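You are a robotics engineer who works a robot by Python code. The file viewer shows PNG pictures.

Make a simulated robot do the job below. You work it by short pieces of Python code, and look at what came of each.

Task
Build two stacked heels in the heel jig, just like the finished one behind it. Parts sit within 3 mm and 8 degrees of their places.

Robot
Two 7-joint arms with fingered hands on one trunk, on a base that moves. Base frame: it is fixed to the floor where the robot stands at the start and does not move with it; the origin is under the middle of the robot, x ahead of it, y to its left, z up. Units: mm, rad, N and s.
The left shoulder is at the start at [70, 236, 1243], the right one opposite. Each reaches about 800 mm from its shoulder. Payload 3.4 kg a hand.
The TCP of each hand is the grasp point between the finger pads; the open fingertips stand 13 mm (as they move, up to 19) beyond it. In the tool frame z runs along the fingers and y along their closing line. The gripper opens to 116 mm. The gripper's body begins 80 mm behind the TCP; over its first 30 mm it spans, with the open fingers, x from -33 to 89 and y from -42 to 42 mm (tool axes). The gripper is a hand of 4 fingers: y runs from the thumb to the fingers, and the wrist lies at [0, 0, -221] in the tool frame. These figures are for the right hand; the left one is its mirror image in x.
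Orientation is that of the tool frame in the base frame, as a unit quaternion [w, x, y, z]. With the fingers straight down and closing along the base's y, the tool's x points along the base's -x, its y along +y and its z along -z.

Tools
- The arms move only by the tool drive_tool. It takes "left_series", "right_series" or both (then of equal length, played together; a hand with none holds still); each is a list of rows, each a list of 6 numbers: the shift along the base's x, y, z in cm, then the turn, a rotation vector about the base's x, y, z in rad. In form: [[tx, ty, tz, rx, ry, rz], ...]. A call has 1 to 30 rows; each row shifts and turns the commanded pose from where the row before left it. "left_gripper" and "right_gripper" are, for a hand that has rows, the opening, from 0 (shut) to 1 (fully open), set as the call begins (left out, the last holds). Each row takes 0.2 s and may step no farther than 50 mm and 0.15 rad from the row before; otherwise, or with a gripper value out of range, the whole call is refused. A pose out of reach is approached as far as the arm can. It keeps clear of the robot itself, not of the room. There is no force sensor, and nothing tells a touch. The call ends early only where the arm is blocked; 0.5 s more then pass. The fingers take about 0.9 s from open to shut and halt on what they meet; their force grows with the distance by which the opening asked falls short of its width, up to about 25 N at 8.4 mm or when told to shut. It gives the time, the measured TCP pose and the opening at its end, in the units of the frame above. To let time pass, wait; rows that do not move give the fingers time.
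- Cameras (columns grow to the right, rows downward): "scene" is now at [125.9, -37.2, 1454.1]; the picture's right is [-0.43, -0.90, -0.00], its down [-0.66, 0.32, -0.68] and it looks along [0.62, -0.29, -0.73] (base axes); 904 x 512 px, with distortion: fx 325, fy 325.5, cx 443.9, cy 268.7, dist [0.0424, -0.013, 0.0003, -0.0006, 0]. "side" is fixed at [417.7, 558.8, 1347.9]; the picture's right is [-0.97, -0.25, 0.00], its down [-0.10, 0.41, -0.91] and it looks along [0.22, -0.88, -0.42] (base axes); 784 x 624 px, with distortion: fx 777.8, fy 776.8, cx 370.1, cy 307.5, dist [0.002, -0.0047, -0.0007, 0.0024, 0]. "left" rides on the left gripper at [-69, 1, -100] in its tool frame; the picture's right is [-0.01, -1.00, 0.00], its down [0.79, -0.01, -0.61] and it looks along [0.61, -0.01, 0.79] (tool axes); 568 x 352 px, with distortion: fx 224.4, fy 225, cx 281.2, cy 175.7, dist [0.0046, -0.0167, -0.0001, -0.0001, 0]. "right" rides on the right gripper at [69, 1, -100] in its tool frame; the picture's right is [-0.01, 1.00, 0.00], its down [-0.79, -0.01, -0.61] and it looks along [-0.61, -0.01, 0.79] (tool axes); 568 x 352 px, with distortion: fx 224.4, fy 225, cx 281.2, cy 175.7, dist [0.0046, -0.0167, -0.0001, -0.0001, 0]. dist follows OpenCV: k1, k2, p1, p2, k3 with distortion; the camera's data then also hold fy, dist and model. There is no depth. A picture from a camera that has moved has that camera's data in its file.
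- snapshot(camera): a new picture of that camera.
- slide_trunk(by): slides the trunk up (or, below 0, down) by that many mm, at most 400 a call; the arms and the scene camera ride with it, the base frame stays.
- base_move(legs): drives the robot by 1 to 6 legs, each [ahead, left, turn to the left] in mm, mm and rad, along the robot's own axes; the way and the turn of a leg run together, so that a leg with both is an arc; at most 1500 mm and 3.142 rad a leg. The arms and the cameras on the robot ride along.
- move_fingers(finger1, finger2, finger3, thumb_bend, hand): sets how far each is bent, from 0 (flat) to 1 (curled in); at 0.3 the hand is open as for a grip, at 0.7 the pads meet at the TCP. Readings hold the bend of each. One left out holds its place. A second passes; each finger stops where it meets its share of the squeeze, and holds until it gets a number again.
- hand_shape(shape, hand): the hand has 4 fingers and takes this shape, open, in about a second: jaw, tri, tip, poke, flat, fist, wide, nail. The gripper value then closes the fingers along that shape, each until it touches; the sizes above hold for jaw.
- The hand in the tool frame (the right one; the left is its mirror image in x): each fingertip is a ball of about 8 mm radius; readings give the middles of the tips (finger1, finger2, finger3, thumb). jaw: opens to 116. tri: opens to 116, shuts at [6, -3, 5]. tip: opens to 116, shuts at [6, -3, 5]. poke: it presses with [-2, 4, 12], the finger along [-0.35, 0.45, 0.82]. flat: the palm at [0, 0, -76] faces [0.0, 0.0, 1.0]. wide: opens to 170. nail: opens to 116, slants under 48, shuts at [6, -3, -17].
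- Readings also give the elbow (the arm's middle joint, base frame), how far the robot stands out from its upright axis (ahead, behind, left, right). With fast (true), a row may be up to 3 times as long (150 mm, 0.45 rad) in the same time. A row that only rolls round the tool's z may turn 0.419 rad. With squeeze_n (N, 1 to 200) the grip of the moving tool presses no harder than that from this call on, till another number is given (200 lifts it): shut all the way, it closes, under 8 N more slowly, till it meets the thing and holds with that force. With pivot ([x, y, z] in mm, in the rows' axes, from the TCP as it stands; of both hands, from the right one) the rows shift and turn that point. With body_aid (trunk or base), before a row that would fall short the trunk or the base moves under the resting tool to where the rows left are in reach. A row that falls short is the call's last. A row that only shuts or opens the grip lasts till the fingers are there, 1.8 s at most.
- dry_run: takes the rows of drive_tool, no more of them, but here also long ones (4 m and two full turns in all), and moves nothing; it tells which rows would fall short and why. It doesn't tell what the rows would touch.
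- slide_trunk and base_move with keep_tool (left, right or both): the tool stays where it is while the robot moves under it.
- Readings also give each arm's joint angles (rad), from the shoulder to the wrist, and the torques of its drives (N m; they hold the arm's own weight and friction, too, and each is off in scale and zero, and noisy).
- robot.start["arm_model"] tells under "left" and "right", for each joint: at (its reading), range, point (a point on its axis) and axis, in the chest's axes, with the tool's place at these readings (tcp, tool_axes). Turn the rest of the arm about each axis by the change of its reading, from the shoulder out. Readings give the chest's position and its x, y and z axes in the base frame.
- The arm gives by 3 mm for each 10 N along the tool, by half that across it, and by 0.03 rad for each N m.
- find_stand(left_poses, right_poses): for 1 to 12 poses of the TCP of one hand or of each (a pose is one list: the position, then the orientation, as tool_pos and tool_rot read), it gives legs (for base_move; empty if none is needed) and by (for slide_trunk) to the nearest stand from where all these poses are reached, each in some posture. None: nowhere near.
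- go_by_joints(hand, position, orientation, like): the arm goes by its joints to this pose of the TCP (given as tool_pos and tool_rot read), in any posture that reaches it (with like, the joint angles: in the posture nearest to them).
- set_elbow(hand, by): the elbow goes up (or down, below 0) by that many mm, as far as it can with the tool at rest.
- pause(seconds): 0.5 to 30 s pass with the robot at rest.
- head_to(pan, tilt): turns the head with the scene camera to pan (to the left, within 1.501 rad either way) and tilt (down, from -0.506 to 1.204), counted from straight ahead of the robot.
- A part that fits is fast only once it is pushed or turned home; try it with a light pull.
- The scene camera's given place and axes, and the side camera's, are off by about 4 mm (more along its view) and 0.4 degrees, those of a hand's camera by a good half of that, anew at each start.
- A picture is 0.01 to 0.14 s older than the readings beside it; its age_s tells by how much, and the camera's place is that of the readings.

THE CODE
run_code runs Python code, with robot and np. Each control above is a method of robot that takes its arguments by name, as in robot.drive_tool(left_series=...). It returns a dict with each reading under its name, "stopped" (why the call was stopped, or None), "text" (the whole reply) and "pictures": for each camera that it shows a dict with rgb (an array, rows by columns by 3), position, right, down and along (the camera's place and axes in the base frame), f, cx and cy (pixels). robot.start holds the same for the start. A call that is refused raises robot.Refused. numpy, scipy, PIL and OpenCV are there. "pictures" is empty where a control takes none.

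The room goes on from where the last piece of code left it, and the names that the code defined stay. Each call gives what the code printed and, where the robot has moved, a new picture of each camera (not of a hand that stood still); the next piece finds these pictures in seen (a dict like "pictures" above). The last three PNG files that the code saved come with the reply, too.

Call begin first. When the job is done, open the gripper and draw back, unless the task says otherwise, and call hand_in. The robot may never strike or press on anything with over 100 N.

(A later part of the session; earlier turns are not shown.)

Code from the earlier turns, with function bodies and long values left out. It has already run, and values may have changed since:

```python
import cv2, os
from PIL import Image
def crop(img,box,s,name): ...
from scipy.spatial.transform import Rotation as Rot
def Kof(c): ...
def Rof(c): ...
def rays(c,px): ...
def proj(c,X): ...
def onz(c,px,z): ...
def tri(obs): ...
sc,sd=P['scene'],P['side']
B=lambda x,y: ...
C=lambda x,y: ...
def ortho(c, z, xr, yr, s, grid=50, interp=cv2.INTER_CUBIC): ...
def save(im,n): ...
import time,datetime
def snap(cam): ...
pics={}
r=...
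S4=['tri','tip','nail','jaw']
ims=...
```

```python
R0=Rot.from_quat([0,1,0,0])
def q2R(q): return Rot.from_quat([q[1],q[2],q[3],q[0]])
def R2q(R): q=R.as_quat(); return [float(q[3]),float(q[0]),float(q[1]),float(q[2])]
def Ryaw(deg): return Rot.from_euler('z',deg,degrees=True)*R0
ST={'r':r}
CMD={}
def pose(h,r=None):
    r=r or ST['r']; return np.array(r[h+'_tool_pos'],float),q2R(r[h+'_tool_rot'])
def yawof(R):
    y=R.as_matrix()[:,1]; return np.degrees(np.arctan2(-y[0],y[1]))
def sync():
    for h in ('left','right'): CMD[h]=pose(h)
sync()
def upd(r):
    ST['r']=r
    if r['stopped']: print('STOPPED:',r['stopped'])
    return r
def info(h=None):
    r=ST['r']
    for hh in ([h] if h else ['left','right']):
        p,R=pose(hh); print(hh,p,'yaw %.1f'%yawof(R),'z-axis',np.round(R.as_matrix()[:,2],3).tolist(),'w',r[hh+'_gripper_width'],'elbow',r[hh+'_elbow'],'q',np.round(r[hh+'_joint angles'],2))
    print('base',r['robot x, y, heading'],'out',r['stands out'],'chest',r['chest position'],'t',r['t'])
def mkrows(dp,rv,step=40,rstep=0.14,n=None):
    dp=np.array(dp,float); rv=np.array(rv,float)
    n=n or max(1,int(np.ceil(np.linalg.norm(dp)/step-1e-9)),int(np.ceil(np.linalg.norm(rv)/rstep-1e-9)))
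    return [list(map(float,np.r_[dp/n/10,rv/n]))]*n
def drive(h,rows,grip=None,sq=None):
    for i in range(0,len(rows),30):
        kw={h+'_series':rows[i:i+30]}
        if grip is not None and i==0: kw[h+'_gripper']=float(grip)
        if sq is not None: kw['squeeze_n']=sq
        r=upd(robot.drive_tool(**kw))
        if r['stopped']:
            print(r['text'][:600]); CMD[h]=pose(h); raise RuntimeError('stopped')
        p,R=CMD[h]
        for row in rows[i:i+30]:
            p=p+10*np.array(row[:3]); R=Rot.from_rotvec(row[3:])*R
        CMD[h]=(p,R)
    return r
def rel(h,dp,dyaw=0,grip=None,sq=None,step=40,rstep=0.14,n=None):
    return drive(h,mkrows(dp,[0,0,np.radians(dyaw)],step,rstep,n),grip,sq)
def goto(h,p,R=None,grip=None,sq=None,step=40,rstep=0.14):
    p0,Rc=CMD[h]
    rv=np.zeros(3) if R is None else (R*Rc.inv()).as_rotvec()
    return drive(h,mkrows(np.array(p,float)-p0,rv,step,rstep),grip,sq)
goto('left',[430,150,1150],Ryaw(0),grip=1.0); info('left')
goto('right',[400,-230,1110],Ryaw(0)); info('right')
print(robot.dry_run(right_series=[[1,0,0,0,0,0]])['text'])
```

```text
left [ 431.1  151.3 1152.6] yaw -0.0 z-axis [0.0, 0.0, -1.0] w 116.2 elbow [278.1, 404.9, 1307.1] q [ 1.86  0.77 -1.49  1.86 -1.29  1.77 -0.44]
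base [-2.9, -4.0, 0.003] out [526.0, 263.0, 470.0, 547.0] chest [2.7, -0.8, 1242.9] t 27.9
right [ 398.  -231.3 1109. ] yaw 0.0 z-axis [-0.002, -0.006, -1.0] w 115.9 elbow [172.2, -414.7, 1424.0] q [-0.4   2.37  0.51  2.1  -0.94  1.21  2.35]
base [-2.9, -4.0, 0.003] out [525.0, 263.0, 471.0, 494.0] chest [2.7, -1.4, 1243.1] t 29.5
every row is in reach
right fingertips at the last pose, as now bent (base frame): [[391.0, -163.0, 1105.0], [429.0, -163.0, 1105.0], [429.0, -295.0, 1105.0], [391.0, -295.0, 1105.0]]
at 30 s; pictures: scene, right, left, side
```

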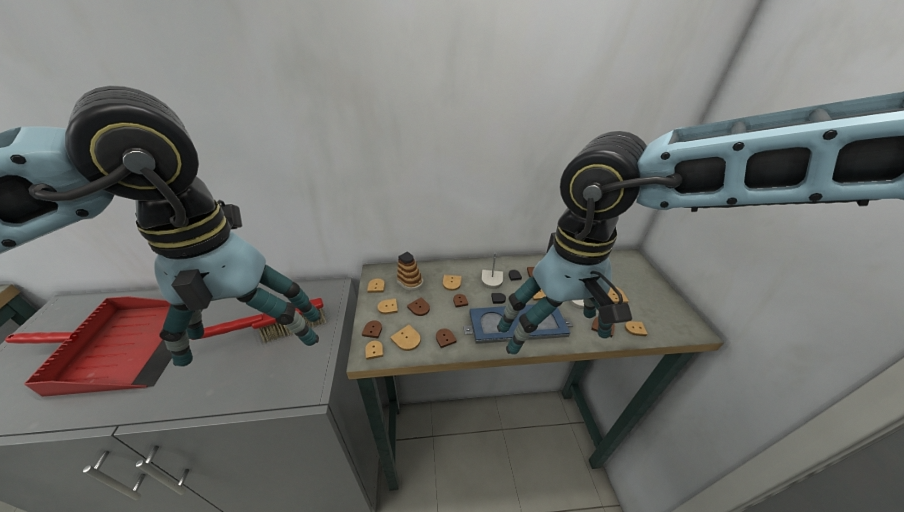

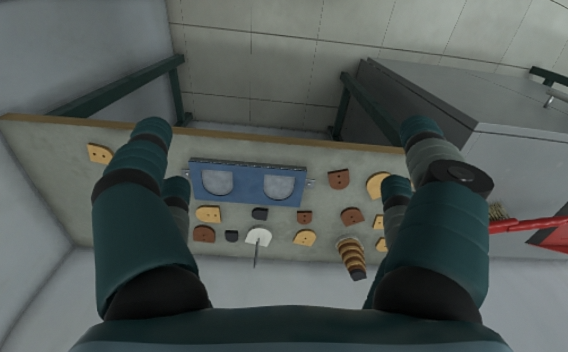

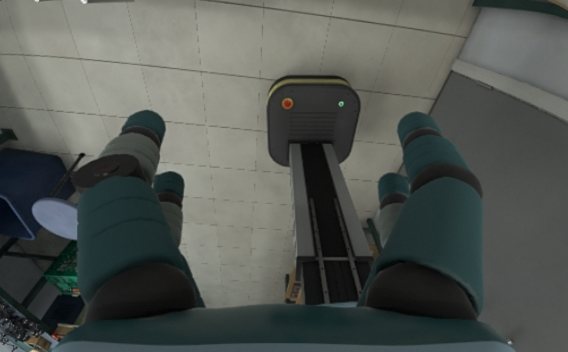

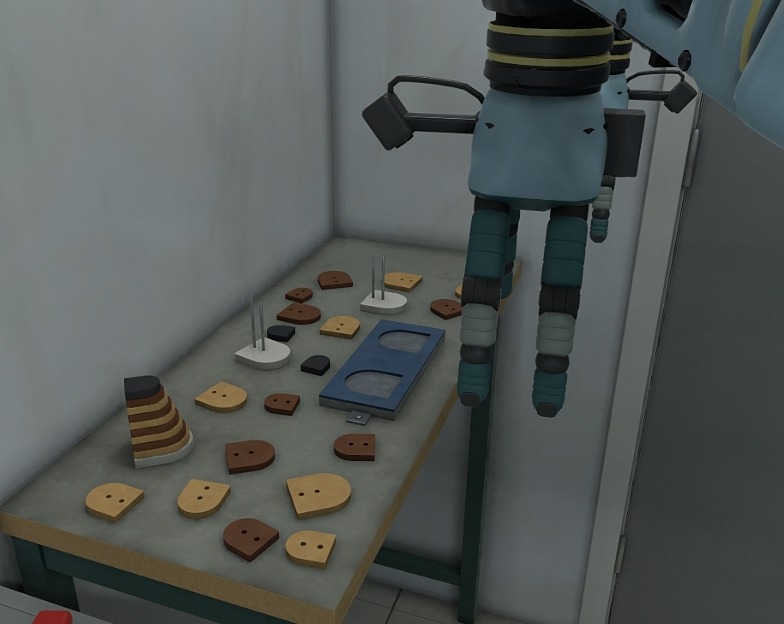

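```python
r=upd(robot.base_move(legs=[[225,-115,0.0]])); sync(); info()
print(r['text'][:300])
r=upd(robot.head_to(pan=-0.35,tilt=0.9)); info()
```

```text
left [ 652.2   38.5 1151.2] yaw -0.0 z-axis [0.0, -0.002, -1.0] w 116.2 elbow [495.7, 290.9, 1305.9] q [ 1.85  0.78 -1.49  1.87 -1.29  1.77 -0.44]
right [ 620.5 -344.5 1108.5] yaw 0.0 z-axis [-0.002, -0.004, -1.0] w 115.9 elbow [394.1, -531.4, 1424.7] q [-0.4   2.37  0.51  2.1  -0.94  1.21  2.35]
base [221.2, -105.3, 0.007] out [528.0, 263.0, 470.0, 495.0] chest [224.9, -113.3, 1243.4] t 31.9
t: 31.9
left_tool_pos: [652.2, 38.5, 1151.2]
left_tool_rot: [0.0, 0.0, 1.0, -0.001]
left_gripper_width: 116.2
left_shape: jaw
left_bend: [0.3, 0.3, 0.3, 0.28]
left_fingertips: [[-19.1, 65.9, 4.6], [19.3, 66.4, 4.1], [19.1, -66.3, 4.9], [-19.5, -66.2, 4.5]]
left_joint angles: [1.854, 0.775, -1.492, 1
left [ 650.4   38.6 1150.9] yaw 0.1 z-axis [0.002, -0.002, -1.0] w 116.2 elbow [495.7, 290.9, 1305.9] q [ 1.86  0.78 -1.49  1.87 -1.29  1.77 -0.44]
right [ 619.2 -343.2 1108.8] yaw 0.1 z-axis [0.002, -0.002, -1.0] w 115.9 elbow [394.1, -531.4, 1424.7] q [-0.4   2.37  0.51  2.1  -0.94  1.21  2.35]
base [221.2, -105.3, 0.007] out [526.0, 263.0, 471.0, 494.0] chest [222.5, -112.8, 1244.0] t 33.0
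at 33 s; pictures: scene, right, left, side
```

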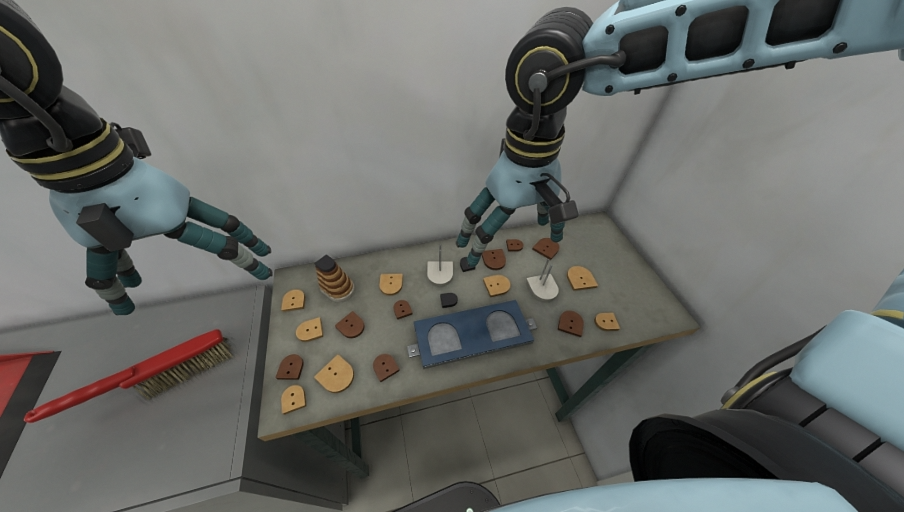

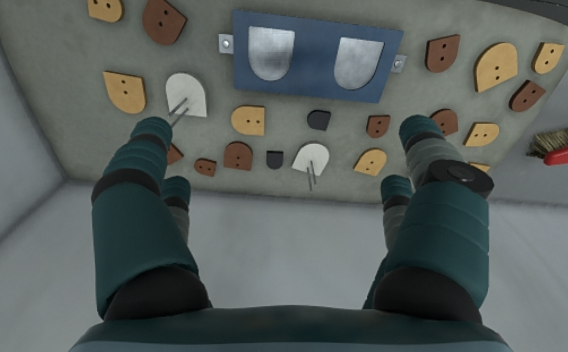

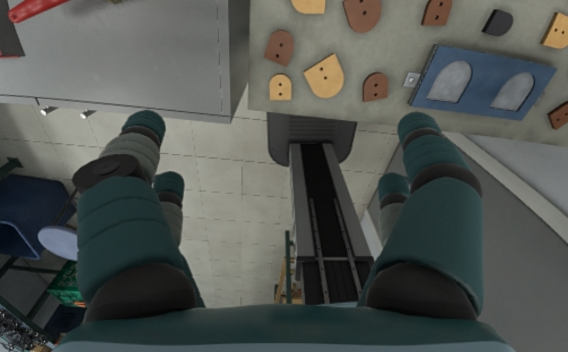

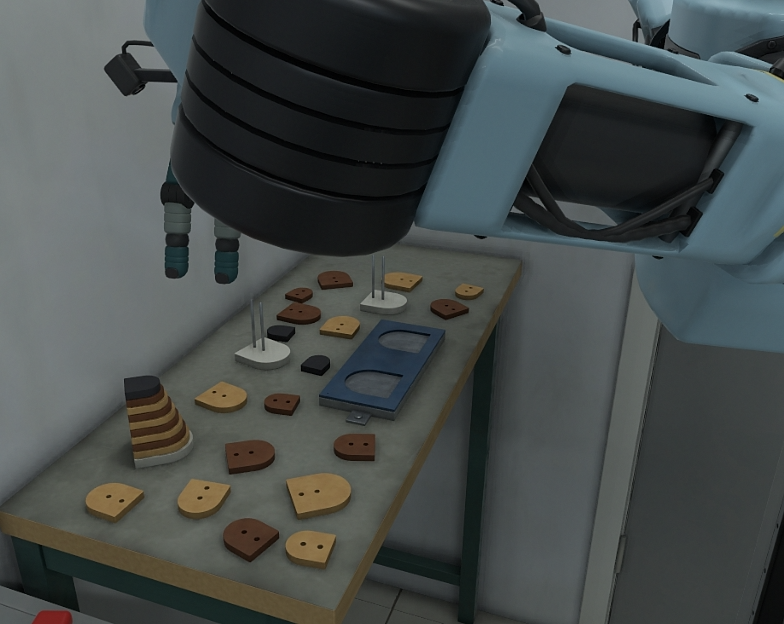

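```python
VIEWS=[]
LOG={'left':[],'right':[]}
def wall_clear():
    e=ST['r']['right_elbow']; return e[1]-80-(-745+(500-e[0])*0.108)
def view(h,tag=''):
    r=robot.snapshot(camera=h); c=r['pictures'][h]
    rr=r if h+'_tool_pos' in r else ST['r']
    v=dict(c); v.update(hand=h,cmd=CMD[h],read=pose(h,rr),tag=tag,epoch=ST.get('epoch',0),q=rr[h+'_joint angles'],elbow=rr[h+'_elbow'],tips=rr[h+'_fingertips'])
    VIEWS.append(v); return v
def montage(ims,cols,name,s=1):
    ims=[cv2.resize(i,None,fx=s,fy=s,interpolation=cv2.INTER_CUBIC) if s!=1 else i for i in ims]
    H=max(i.shape[0] for i in ims); W=max(i.shape[1] for i in ims)
    ims=[np.pad(i,((0,H-i.shape[0]),(0,W-i.shape[1]),(0,0))) for i in ims]
    while len(ims)%cols: ims.append(np.zeros_like(ims[0]))
    save(np.vstack([np.hstack(ims[i:i+cols]) for i in range(0,len(ims),cols)]),name)
goto('left',[560,230,1130],Ryaw(0)); info('left')
upd(robot.hand_shape(shape='wide',hand='right'))
for p in [(620,-340,1000),(690,-340,1000),(690,-440,1000),(690,-510,1000),(620,-480,1000)]:
    goto('right',p,Ryaw(0)); robot.pause(seconds=0.5); v=view('right','survey'); print(p,v['read'][0]-v['cmd'][0],'wall',round(wall_clear()),ST['r']['right_elbow'],ST['r']['stands out'])
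    if wall_clear()<35: break
montage([v['rgb'] for v in VIEWS],3,'a.png')
print(robot.snapshot(camera='right').keys())
```

```text
left [ 559.3  228.  1132. ] yaw 0.1 z-axis [0.002, -0.002, -1.0] w 116.2 elbow [320.3, 396.2, 1260.1] q [ 1.8   1.55 -1.41  2.23 -1.32  1.87 -0.85]
base [221.2, -105.3, 0.007] out [449.0, 263.0, 574.0, 493.0] chest [222.7, -112.9, 1243.0] t 35.5
(620, -340, 1000) [-4.4  2.5  0.6] wall 125 [439.2, -533.3, 1380.7] [446.0, 263.0, 574.0, 498.0]
(690, -340, 1000) [-4.5  3.3  0.5] wall 154 [474.1, -508.3, 1372.6] [517.0, 263.0, 574.0, 471.0]
(690, -440, 1000) [-4.1  1.6 -1.6] wall 101 [433.4, -556.4, 1350.3] [516.0, 263.0, 574.0, 521.0]
(690, -510, 1000) [-4.5  1.4  0. ] wall 75 [407.7, -580.0, 1333.8] [510.0, 263.0, 574.0, 540.0]
(620, -480, 1000) [-3.8 -0.5  0.7] wall 40 [351.4, -609.0, 1309.6] [443.0, 263.0, 573.0, 569.0]
dict_keys(['stopped', 'text', 'taken', 'pictures'])
at 45 s; pictures: scene, right, left, side, a.png
```

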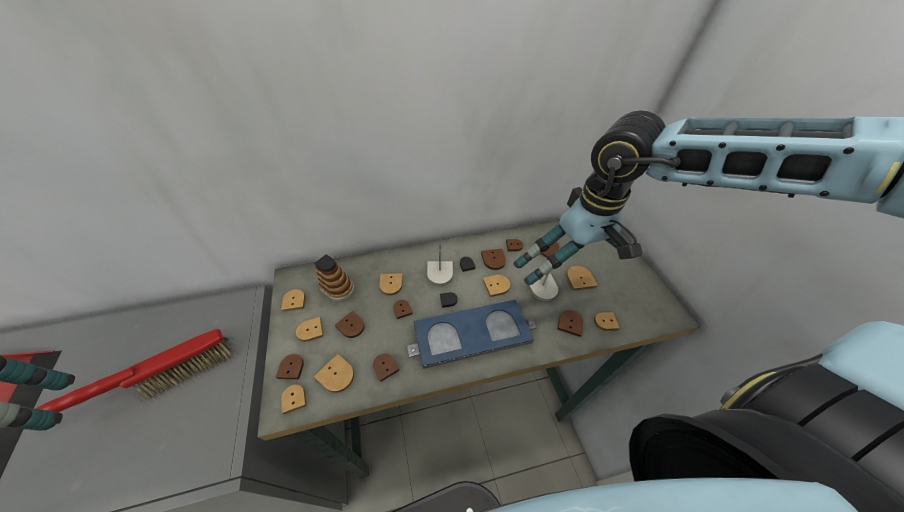

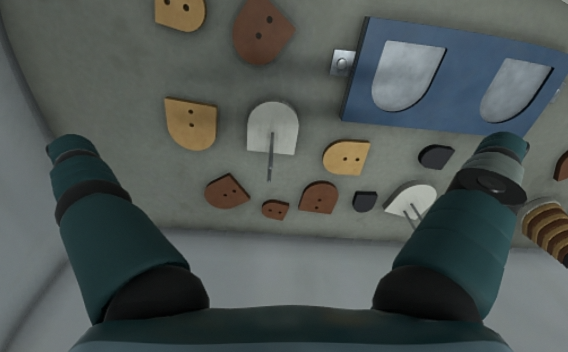

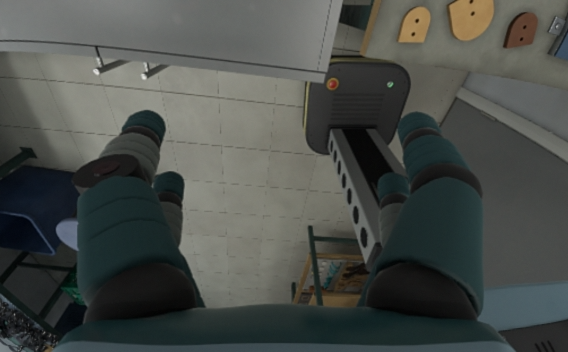

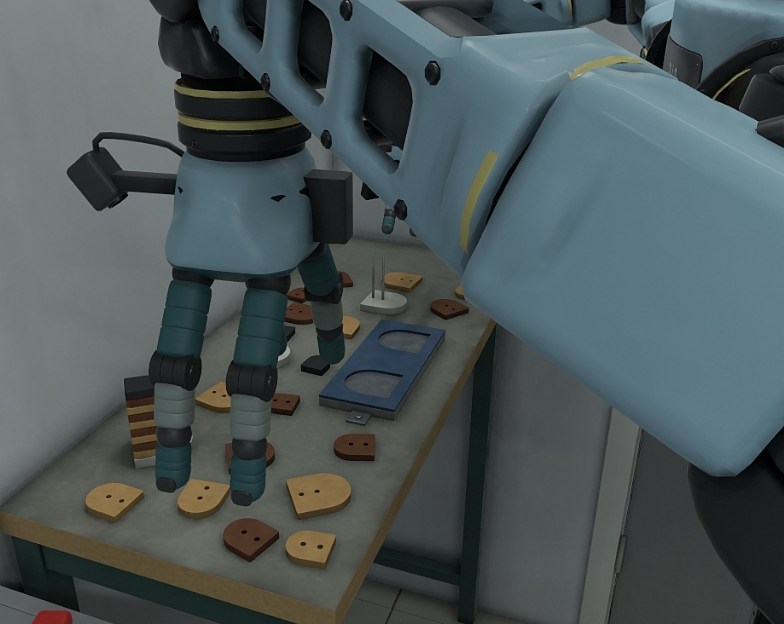

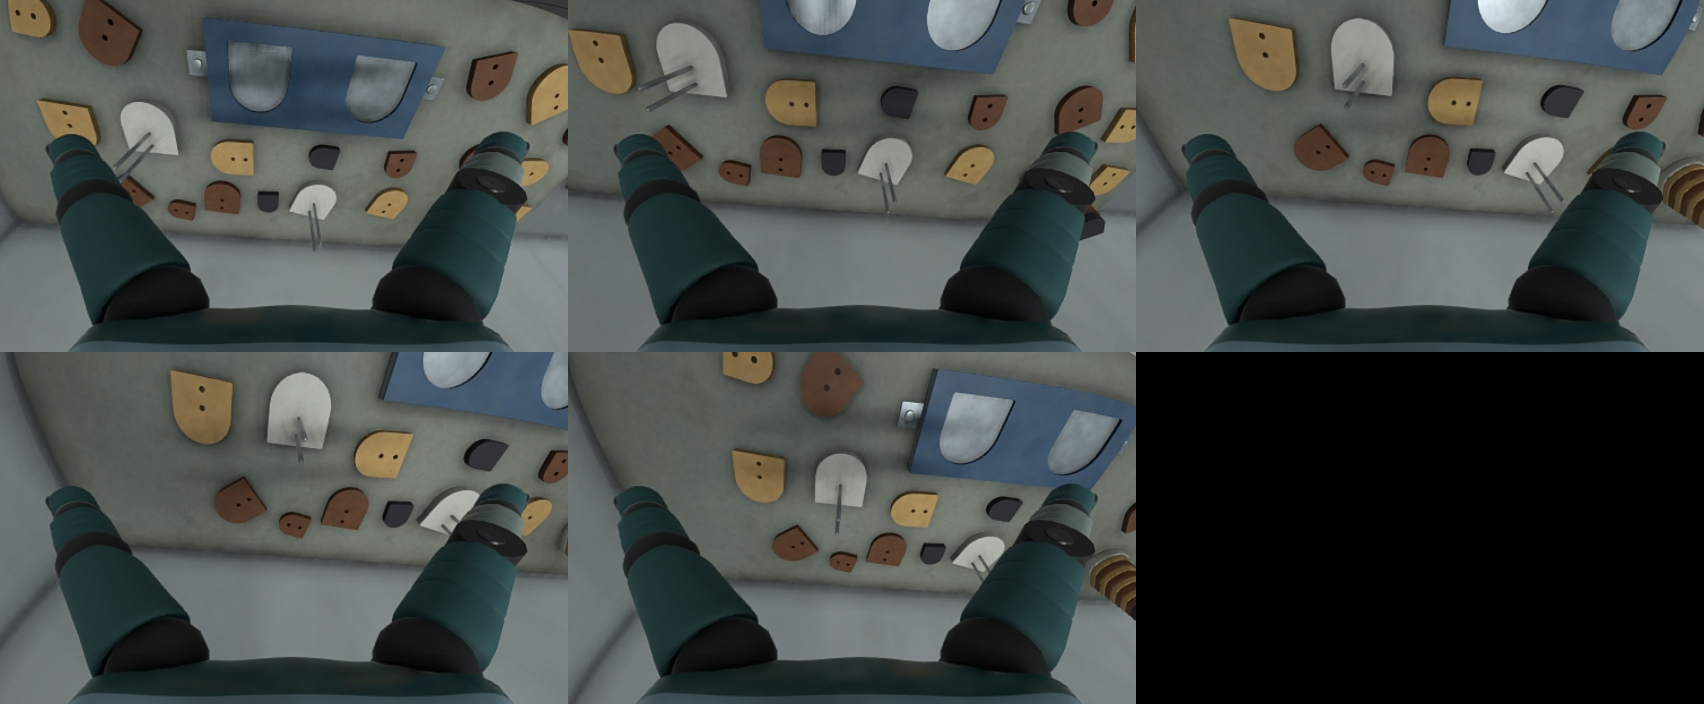

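```python
def settle(t=0.5): return upd(robot.pause(seconds=t))
def yawto(h,p,yaw,**kw):
    # yaw is an unwrapped angle, tracked in ST
    p0,Rc=CMD[h]; dy=yaw-ST['yaw_'+h]
    r=drive(h,mkrows(np.array(p,float)-p0,[0,0,np.radians(dy)],kw.get('step',40),kw.get('rstep',0.14)),kw.get('grip'),kw.get('sq')); ST['yaw_'+h]=yaw; return r
ST['yaw_right']=0; ST['yaw_left']=0
n0=len(VIEWS)
for p,y in [((640,-400,980),0),((620,-290,960),0),((640,-170,980),0),((640,-50,980),0),((720,-60,1010),0),((720,-200,1000),0),
            ((660,-200,1000),45),((650,-160,1000),90),((640,-290,990),90),((660,-400,1000),90),((680,-340,1000),135),((700,-300,1000),180),((680,-320,1000),225),((660,-400,1000),265),((640,-280,990),265),((650,-140,990),265)]:
    yawto('right',p,y); settle(); v=view('right','survey'); print(p,y,v['read'][0]-v['cmd'][0],np.degrees((v['read'][1]*v['cmd'][1].inv()).as_rotvec()),'wall',round(wall_clear()),ST['r']['right_elbow'],'q7',ST['r']['right_joint angles'][6],'chest',ST['r']['chest position'])
    if wall_clear()<35: break
montage([v['rgb'] for v in VIEWS[n0:n0+9]],3,'a.png')
montage([v['rgb'] for v in VIEWS[n0+9:]],3,'b.png')
print(robot.snapshot(camera='right')['text'])
```

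```text
(640, -400, 980) 0 [-3.8  0.9  0.7] [0.23 0.   0.  ] wall 92 [423.2, -564.8, 1351.1] q7 2.328 chest [223.8, -112.2, 1242.6]
(620, -290, 960) 0 [-1.   0.3  2.5] [0.23 0.   0.  ] wall 166 [483.7, -497.5, 1369.8] q7 2.688 chest [223.9, -111.7, 1242.7]
(640, -170, 980) 0 [-11.8 -54.   -9.3] [0.23 0.   0.  ] wall 188 [519.1, -479.0, 1328.4] q7 2.841 chest [223.8, -111.2, 1244.3]
(640, -50, 980) 0 [ -12.1 -173.8   -8.7] [0.23 0.   0.  ] wall 193 [518.9, -474.3, 1327.1] q7 2.841 chest [223.8, -111.2, 1244.3]
(720, -60, 1010) 0 [ -74.4 -166.4  -29.7] [ 0.69 -0.11  0.11] wall 190 [517.9, -476.8, 1330.0] q7 2.775 chest [223.9, -111.2, 1244.3]
(720, -200, 1000) 0 [ -75.6 -166.9  -31.1] [ 0.69 -0.23  0.11] wall 106 [446.6, -553.4, 1334.0] q7 2.429 chest [223.1, -111.9, 1243.8]
(660, -200, 1000) 45 [ -75.2 -169.   -30. ] [0.53 0.22 0.03] wall 74 [408.5, -581.0, 1326.0] q7 1.766 chest [222.9, -111.8, 1243.8]
(650, -160, 1000) 90 [ -74.8 -167.4  -31.6] [0.16 0.65 0.32] wall 100 [439.1, -558.3, 1337.8] q7 1.134 chest [223.0, -111.3, 1241.5]
(640, -290, 990) 90 [ -74.7 -166.1  -30.9] [0.16 0.65 0.24] wall 25 [315.1, -620.2, 1226.1] q7 0.667 chest [221.4, -112.3, 1242.7]
Traceback (most recent call last):
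  File "code9", line 14, in <module>
    montage([v['rgb'] for v in VIEWS[n0+9:]],3,'b.png')
    ~~~~~~~^^^^^^^^^^^^^^^^^^^^^^^^^^^^^^^^^^^^^^^^^^^^
  File "code8", line 13, in montage
    H=max(i.shape[0] for i in ims); W=max(i.shape[1] for i in ims)
ValueError: max() iterable argument is empty
at 61 s; pictures: scene, right, side, a.png
```

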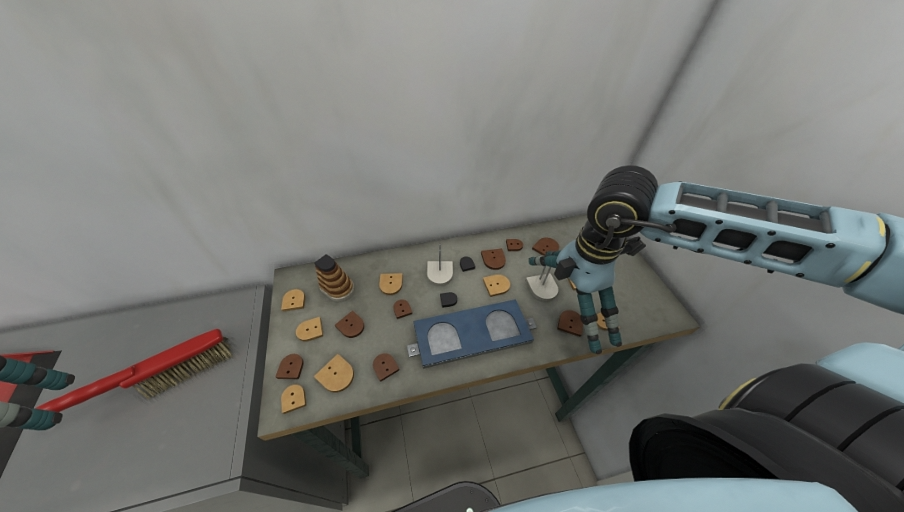

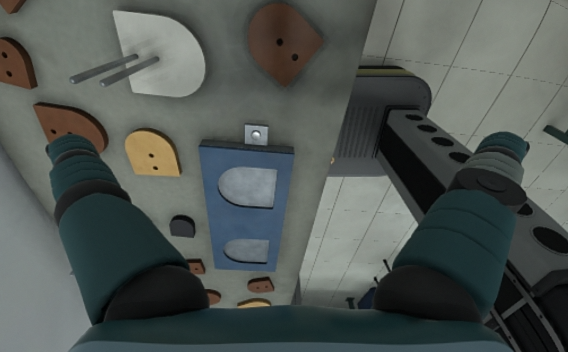

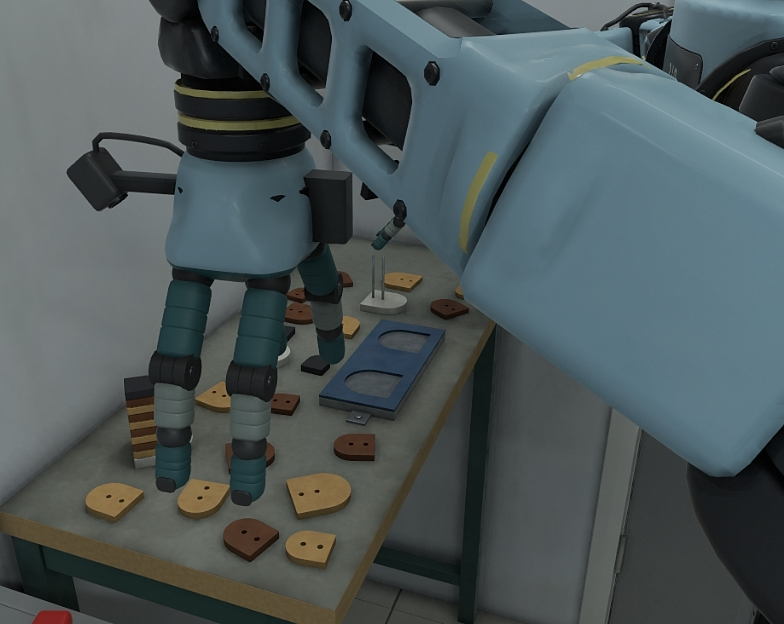

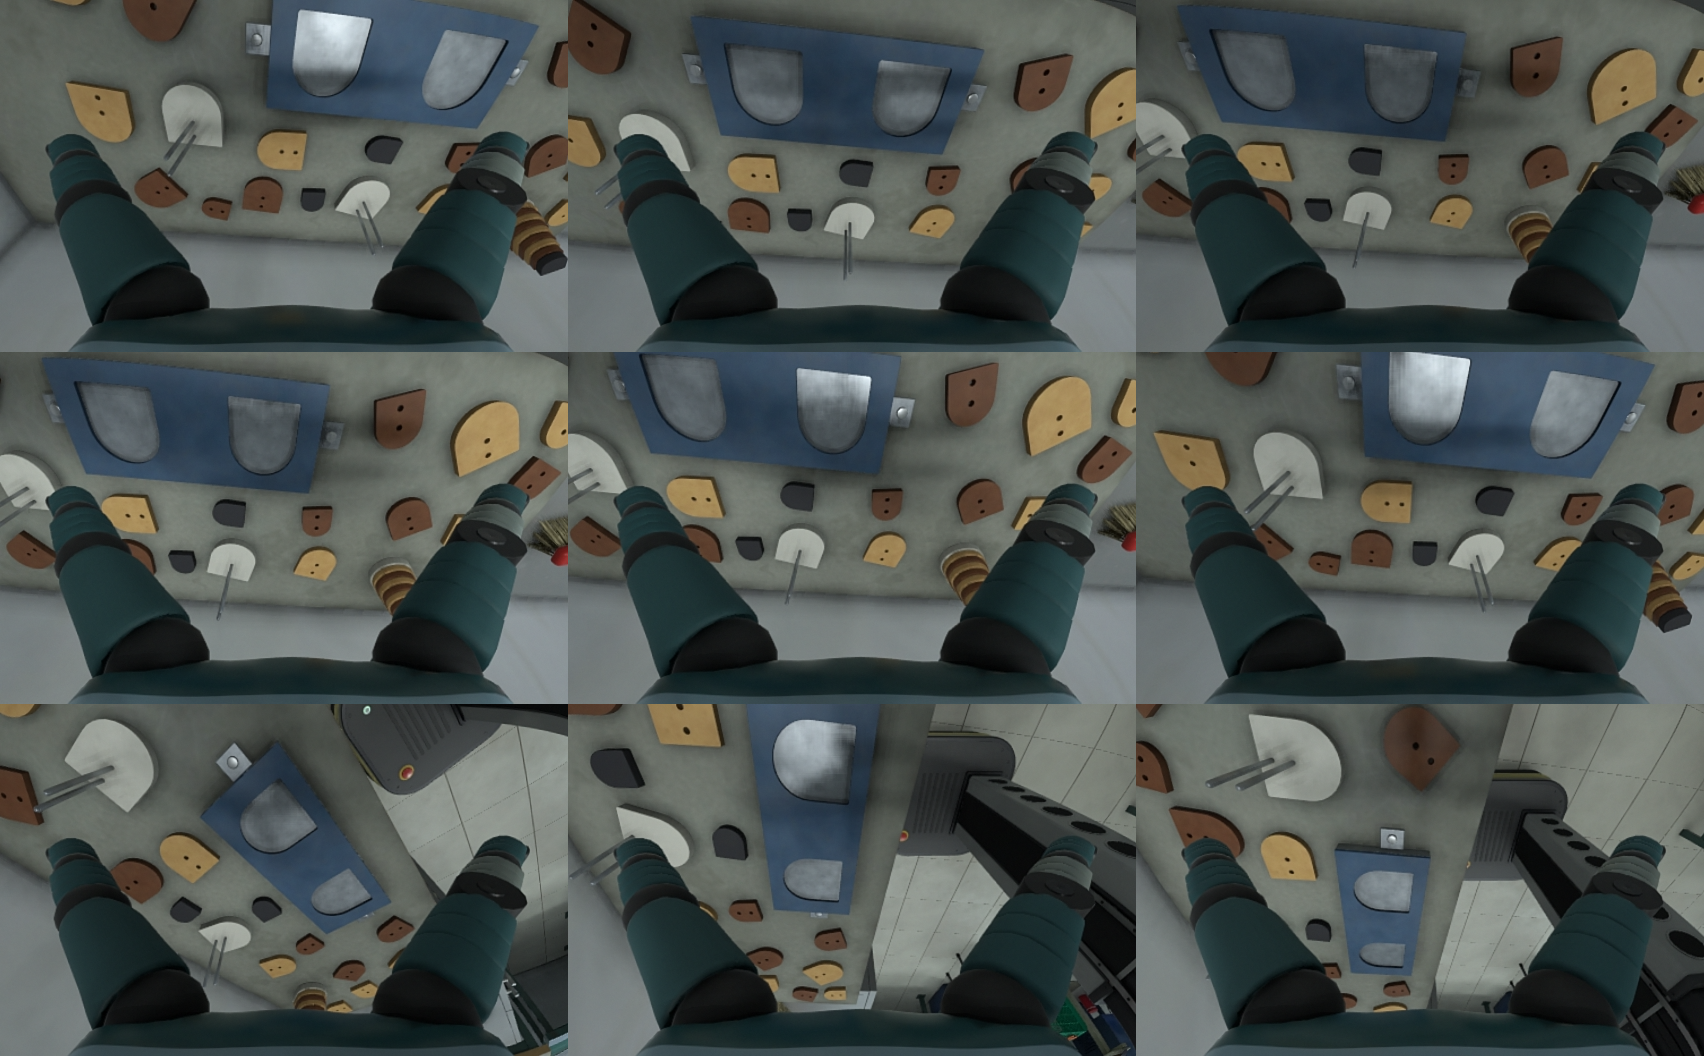

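```python
for v in VIEWS[n0+2:]: v['cmd']=None
sync(); print(CMD['right'][0])
def drive(h,rows,grip=None,sq=None,tol=9):
    for i in range(0,len(rows),30):
        ch=rows[i:i+30]
        if np.abs(np.array(ch)).sum()>0:
            t=robot.dry_run(**{h+'_series':ch})['text']
            if 'every row is in reach' not in t: print(t); raise RuntimeError('dry run')
        kw={h+'_series':ch}
        if grip is not None and i==0: kw[h+'_gripper']=float(grip)
        if sq is not None: kw['squeeze_n']=sq
        r=upd(robot.drive_tool(**kw))
        p,R=CMD[h]
        for row in ch:
            p=p+10*np.array(row[:3]); R=Rot.from_rotvec(row[3:])*R
        CMD[h]=(p,R)
        pm,Rm=pose(h)
        if r['stopped'] or np.linalg.norm(pm-p)>tol or (Rm*R.inv()).magnitude()>0.04:
            print(r['text'][:400],'...',r['text'][-400:]); print('cmd',p,'read',pm); CMD[h]=pose(h); ST['epoch']=ST.get('epoch',0)+1; raise RuntimeError('stopped or short')
        LOG[h].append((ST.get('epoch',0),pm-p,(Rm*R.inv()).as_rotvec()))
    return r
ST['epoch']=1
yawto('right',(620,-350,1040),90); info('right')
r=upd(robot.base_move(legs=[[10,60,0.0]])); settle(1.0); settle(0.5); sync(); ST['epoch']=2; info()
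for h in ('left','right'): CMD[h]=(CMD[h][0],CMD[h][1])
print(robot.dry_run(right_series=[[0,0,0,0,0,3.0]])['text'])
print(robot.dry_run(right_series=[[30,30,0,0,0,0]])['text'])
```

```text
[ 565.3 -456.1  959.1]
right [ 621.5 -351.1 1041.1] yaw 90.3 z-axis [-0.011, -0.0, -1.0] w 169.7 elbow [421.3, -559.9, 1363.4] q [-0.72  2.19  0.66  2.12 -1.24  1.22  0.89]
base [221.2, -105.3, 0.007] out [507.0, 263.0, 574.0, 524.0] chest [222.6, -112.0, 1244.9] t 61.9
left [ 568.1  286.2 1131.9] yaw 0.1 z-axis [0.0, -0.002, -1.0] w 116.2 elbow [329.2, 456.6, 1256.4] q [ 1.8   1.55 -1.41  2.23 -1.32  1.87 -0.85]
right [ 631.6 -292.9 1040.5] yaw 90.2 z-axis [-0.011, 0.003, -1.0] w 169.7 elbow [431.4, -500.2, 1362.9] q [-0.72  2.19  0.66  2.12 -1.24  1.22  0.89]
base [229.9, -50.3, 0.001] out [508.0, 263.0, 574.0, 524.0] chest [230.7, -51.6, 1245.4] t 65.3
every row is in reach
right fingertips at the last pose, as now bent (base frame): [[728.0, -287.0, 1056.0], [722.0, -324.0, 1056.0], [536.0, -299.0, 1053.0], [539.0, -261.0, 1054.0]]
right hand would fall short: row 1 (row 1: joint 1, 2 at its end (1 is at the shoulder); short by 290.0 mm and 0.0 rad; no clear posture reaches the last pose from here; it does with the base 200.0 mm ahead and 0.0 to the left; with body_aid the robot looks for a place from which the rows are in reach)
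right fingertips at the last pose, as now bent (base frame): [[836.0, -12.0, 1056.0], [836.0, 26.0, 1056.0], [1024.0, 27.0, 1053.0], [1026.0, -11.0, 1054.0]]
at 65 s; pictures: scene, right, left, side
```

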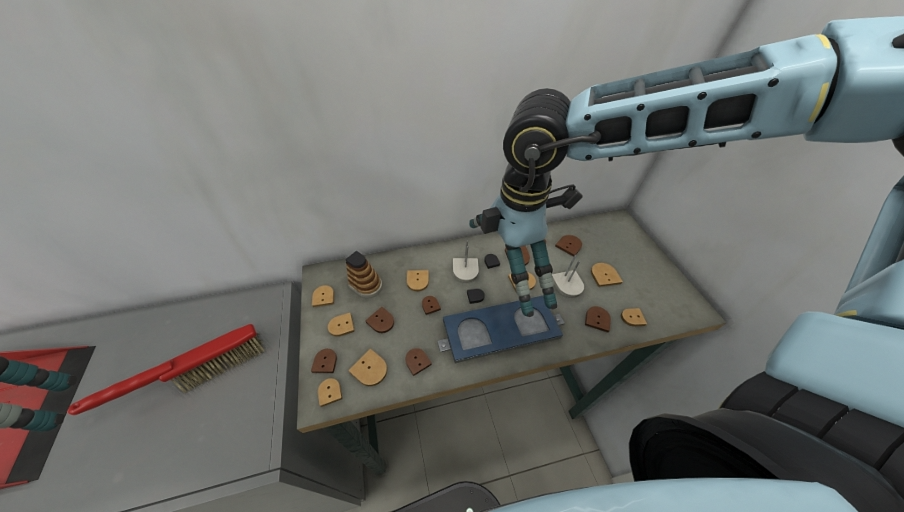

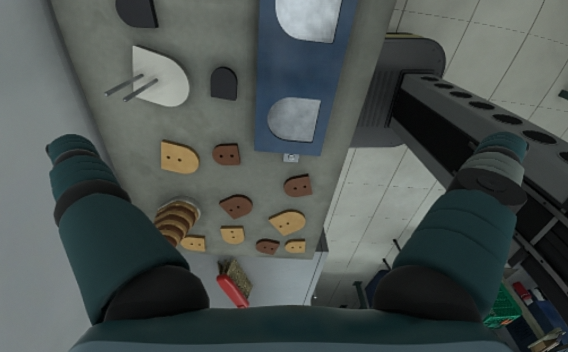

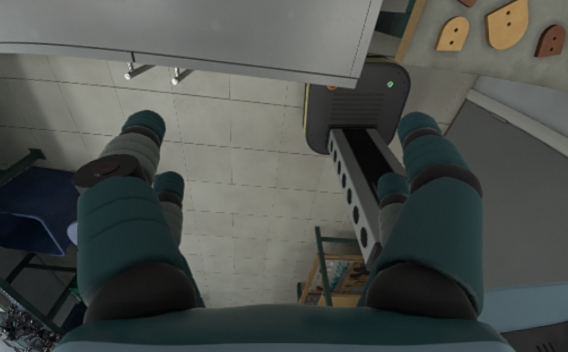

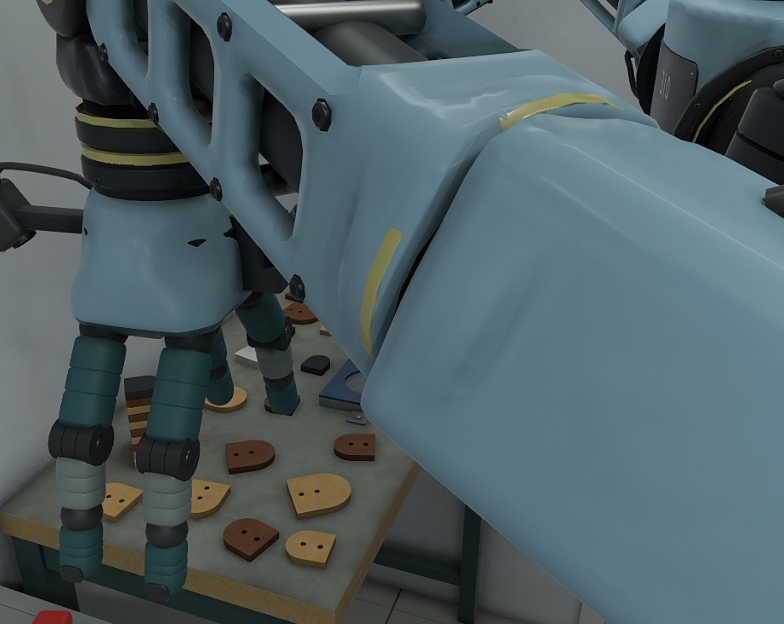

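```python
goto('left',[560,215,1060],Ryaw(0)); r=upd(robot.set_elbow(hand='left',by=-120)); info('left')
CMD['right']=(CMD['right'][0],CMD['right'][1])
goto('right',CMD['right'][0],Ryaw(90)); ST['yaw_right']=90
n0=len(VIEWS)
for p,y in [((620,-300,980),90),((660,-170,980),90),((660,-60,980),90),((700,-60,1000),45),((690,-110,1000),135),((660,-120,990),180),((650,-60,980),225),((650,-60,980),265),((640,-200,980),265),((620,-290,970),265),((660,-430,1000),265),((620,-470,1000),225),((620,-470,1000),180),((640,-300,980),180),((720,-380,1000),225)]:
    try: yawto('right',p,y)
    except RuntimeError as e: print('skip',p,y,e); continue
    settle(); v=view('right','survey'); print(p,y,v['read'][0]-v['cmd'][0],np.degrees((v['read'][1]*v['cmd'][1].inv()).as_rotvec()),'wall',round(wall_clear()),ST['r']['right_elbow'],'q7',ST['r']['right_joint angles'][6],'chest',ST['r']['chest position'])
montage([v['rgb'] for v in VIEWS[n0:]],4,'a.png',0.8)
```

```text
left [ 559.1  217.9 1060.9] yaw 0.1 z-axis [0.0, -0.004, -1.0] w 116.2 elbow [375.4, 433.4, 1155.4] q [ 0.5   1.17 -0.27  2.41 -1.63  2.   -0.59]
base [229.9, -50.3, 0.001] out [508.0, 263.0, 560.0, 525.0] chest [232.7, -52.8, 1244.6] t 69.0
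(620, -300, 980) 90 [0.6 0.2 1.2] [0.   0.16 0.32] wall 156 [444.1, -503.0, 1343.6] q7 0.948 chest [232.7, -52.9, 1244.6]
(660, -170, 980) 90 [ 0.1 -0.7  4.3] [ 0.24 -0.08  0.16] wall 249 [526.9, -419.3, 1332.0] q7 1.182 chest [231.7, -52.9, 1243.4]
right hand would fall short: row 1, 2, 3 (row 1: joint 1, 2 at its end (1 is at the shoulder); short by 38.0 mm and 0.0 rad; another posture of the arm reaches the last pose; with body_aid the robot looks for a place from which the rows are in reach)
right fingertips at the last pose, as now bent (base frame): [[565.0, -79.0, 995.0], [565.0, -41.0, 995.0], [753.0, -41.0, 994.0], [755.0, -79.0, 995.0]]
skip (660, -60, 980) 90 dry run
right hand would fall short: row 1, 2, 3, 4, 5, 6 (row 1: joint 1, 2 at its end (1 is at the shoulder); short by 21.0 mm and 0.14 rad; another posture of the arm reaches the last pose; with body_aid the robot looks for a place from which the rows are in reach)
right fingertips at the last pose, as now bent (base frame): [[619.0, -6.0, 1015.0], [646.0, 21.0, 1015.0], [779.0, -112.0, 1014.0], [753.0, -141.0, 1015.0]]
skip (700, -60, 1000) 45 dry run
right hand would fall short: row 1, 2, 3, 4, 5, 6 (row 1: joint 1, 2 at its end (1 is at the shoulder); short by 13.0 mm and 0.14 rad; another posture of the arm reaches the last pose; with body_aid the robot looks for a place from which the rows are in reach)
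right fingertips at the last pose, as now bent (base frame): [[636.0, -190.0, 1015.0], [609.0, -163.0, 1015.0], [742.0, -31.0, 1014.0], [770.0, -56.0, 1015.0]]
skip (690, -110, 1000) 135 dry run
right hand would fall short: row 1, 3, 5, 7, 9, 11 (row 1: joint 1, 2 at its end (1 is at the shoulder); short by 5.0 mm and 0.14 rad; another posture of the arm reaches the last pose; with body_aid the robot looks for a place from which the rows are in reach)
right fingertips at the last pose, as now bent (base frame): [[679.0, -214.0, 1004.0], [641.0, -214.0, 1004.0], [641.0, -26.0, 1003.0], [679.0, -24.0, 1004.0]]
skip (660, -120, 990) 180 dry run
right hand would fall short: row 1, 2, 3, 4, 5, 6, 7, 8, 9, 10, 11, 12, 13, 14, 15, 16, 17 (row 1: joint 1, 2 at its end (1 is at the shoulder); short by 8.0 mm and 0.14 rad; another posture of the arm reaches the last pose; with body_aid the robot looks for a place from which the rows are in reach)
right fingertips at the last pose, as now bent (base frame): [[730.0, -113.0, 995.0], [703.0, -140.0, 995.0], [570.0, -7.0, 994.0], [596.0, 21.0, 995.0]]
skip (650, -60, 980) 225 dry run
right hand would fall short: row 1, 2, 3, 5, 6, 7, 8, 9, 10, 11, 12, 13, 14, 15, 16, 17, 18, 19, 20, 21, 22 (row 1: joint 1, 2 at its end (1 is at the shoulder); short by 6.0 mm and 0.14 rad; another posture of the arm reaches the last pose; with body_aid the robot looks for a place from which the rows are in reach)
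right fingertips at the last pose, as now bent (base frame): [[745.0, -49.0, 995.0], [741.0, -87.0, 995.0], [554.0, -70.0, 994.0], [556.0, -32.0, 995.0]]
skip (650, -60, 980) 265 dry run
(640, -200, 980) 265 [-0.   0.   0.3] [-0.16  0.01 -0.43] wall 223 [506.6, -443.1, 1332.8] q7 -1.862 chest [231.7, -53.1, 1243.8]
(620, -290, 970) 265 [-3.6  1.1  0.9] [-0.15  0.17 -0.27] wall 158 [449.4, -501.1, 1338.1] q7 -2.039 chest [231.3, -53.6, 1243.4]
(660, -430, 1000) 265 [-1.8 -1.7  1.7] [-0.08 -0.08 -0.27] wall 109 [385.7, -543.4, 1307.0] q7 -2.56 chest [231.8, -54.0, 1243.8]
(620, -470, 1000) 225 [-1.2 -1.4  2.1] [-0.   -0.    0.18] wall 83 [328.1, -563.1, 1234.4] q7 -1.957 chest [231.5, -54.1, 1243.8]
(620, -470, 1000) 180 [ 0.5 -2.2  2.5] [-0.11 -0.11 -0.23] wall 84 [326.2, -562.3, 1238.6] q7 -1.166 chest [231.5, -54.0, 1243.8]
(640, -300, 980) 180 [ 2.3 -1.3  1.5] [-0.11 -0.11 -0.23] wall 162 [454.8, -498.6, 1343.8] q7 -0.658 chest [232.0, -52.1, 1243.8]
(720, -380, 1000) 225 [-0.6  0.9 -0.2] [-0.06 -0.15  0.13] wall 163 [457.5, -497.3, 1330.7] q7 -1.831 chest [232.2, -52.3, 1244.0]
at 92 s; pictures: scene, right, left, side, a.png
```

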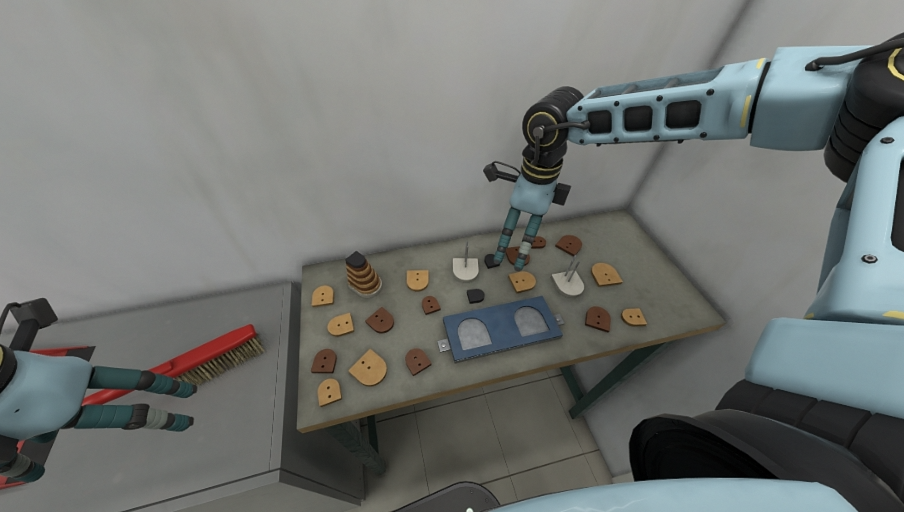

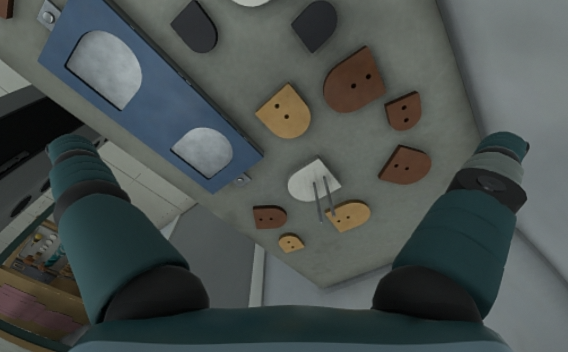

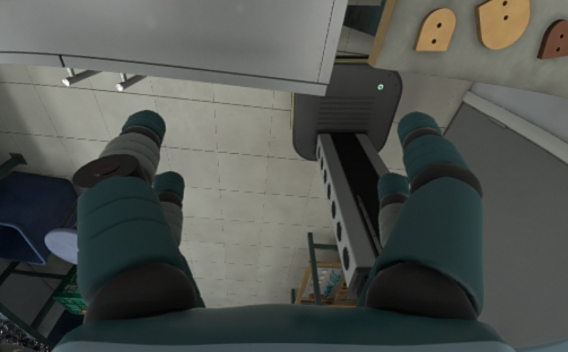

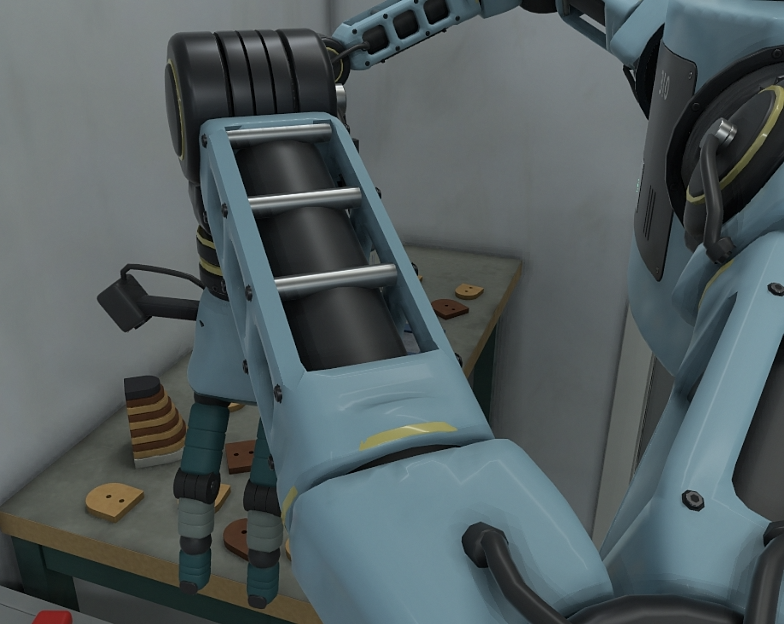

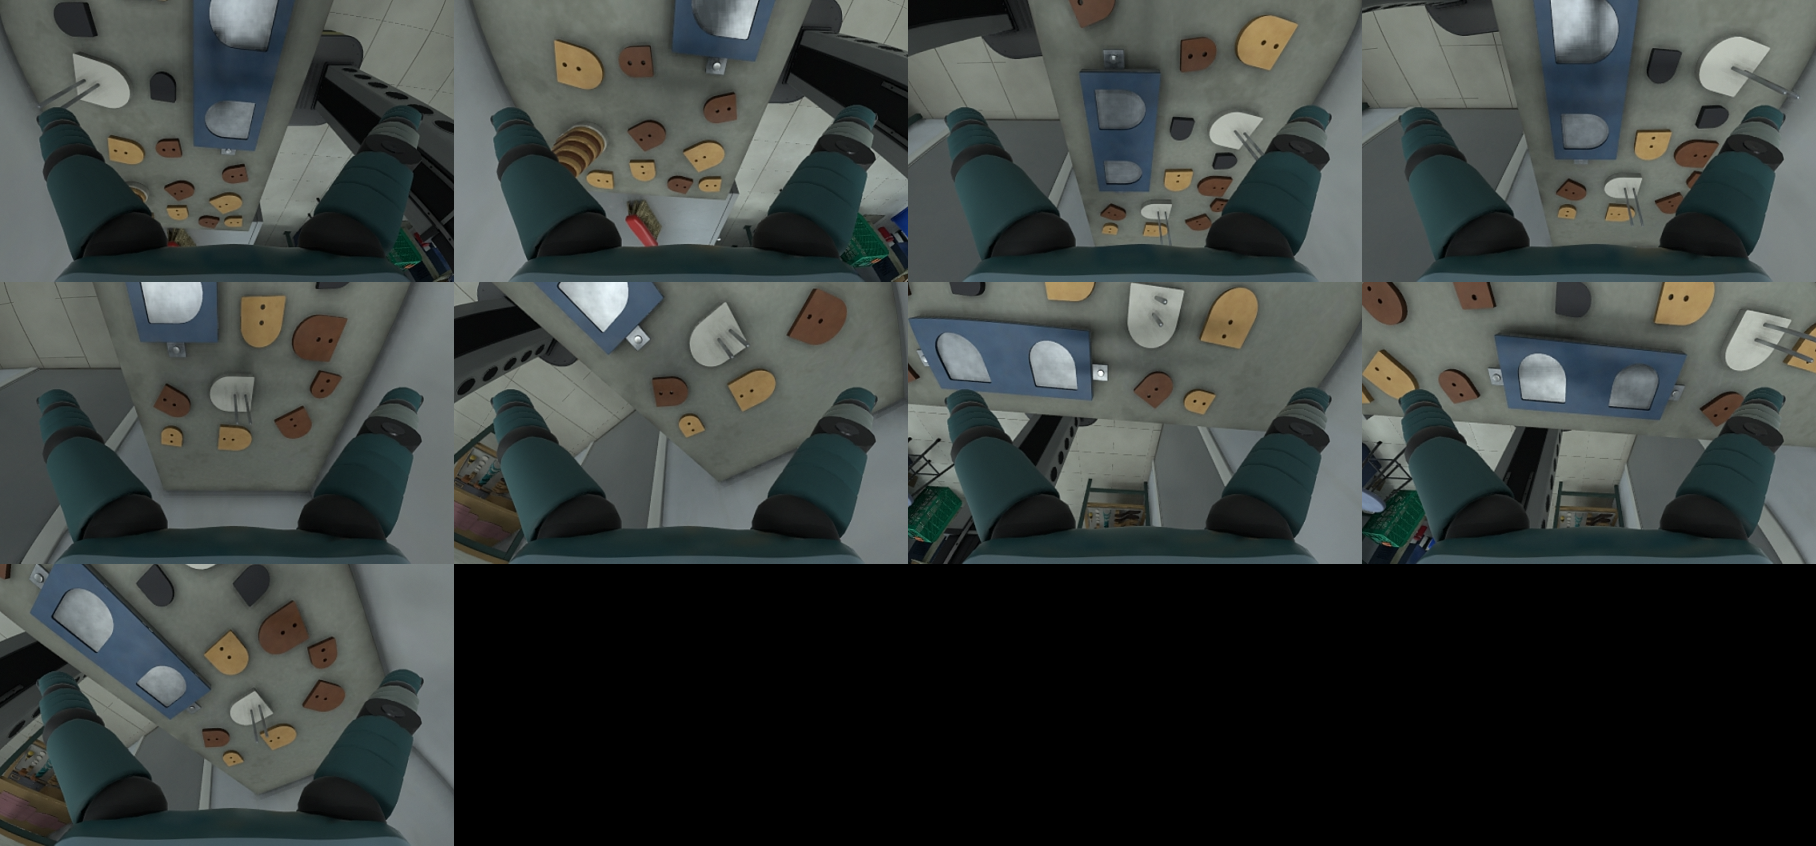

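```python
def zoom(c,X,half=45,s=6):
    u,v=proj(c,X)[0]; M=np.array([[s,0,-(u-half)*s],[0,s,-(v-half)*s]],float)
    return cv2.warpAffine(c['rgb'],M,(2*half*s,2*half*s),flags=cv2.INTER_CUBIC)
print(len(VIEWS))
ims=[zoom(VIEWS[3],(650,-572,862)),zoom(VIEWS[3],(665,-485,880)),zoom(VIEWS[13],(660,-485,890),60,4),zoom(VIEWS[13],(560,-487,862)),zoom(VIEWS[16],(782,-170,862)),zoom(VIEWS[12],(698,-275,862))]
montage(ims,3,'a.png')
```

```text
23
at 92 s; pictures: a.png
```

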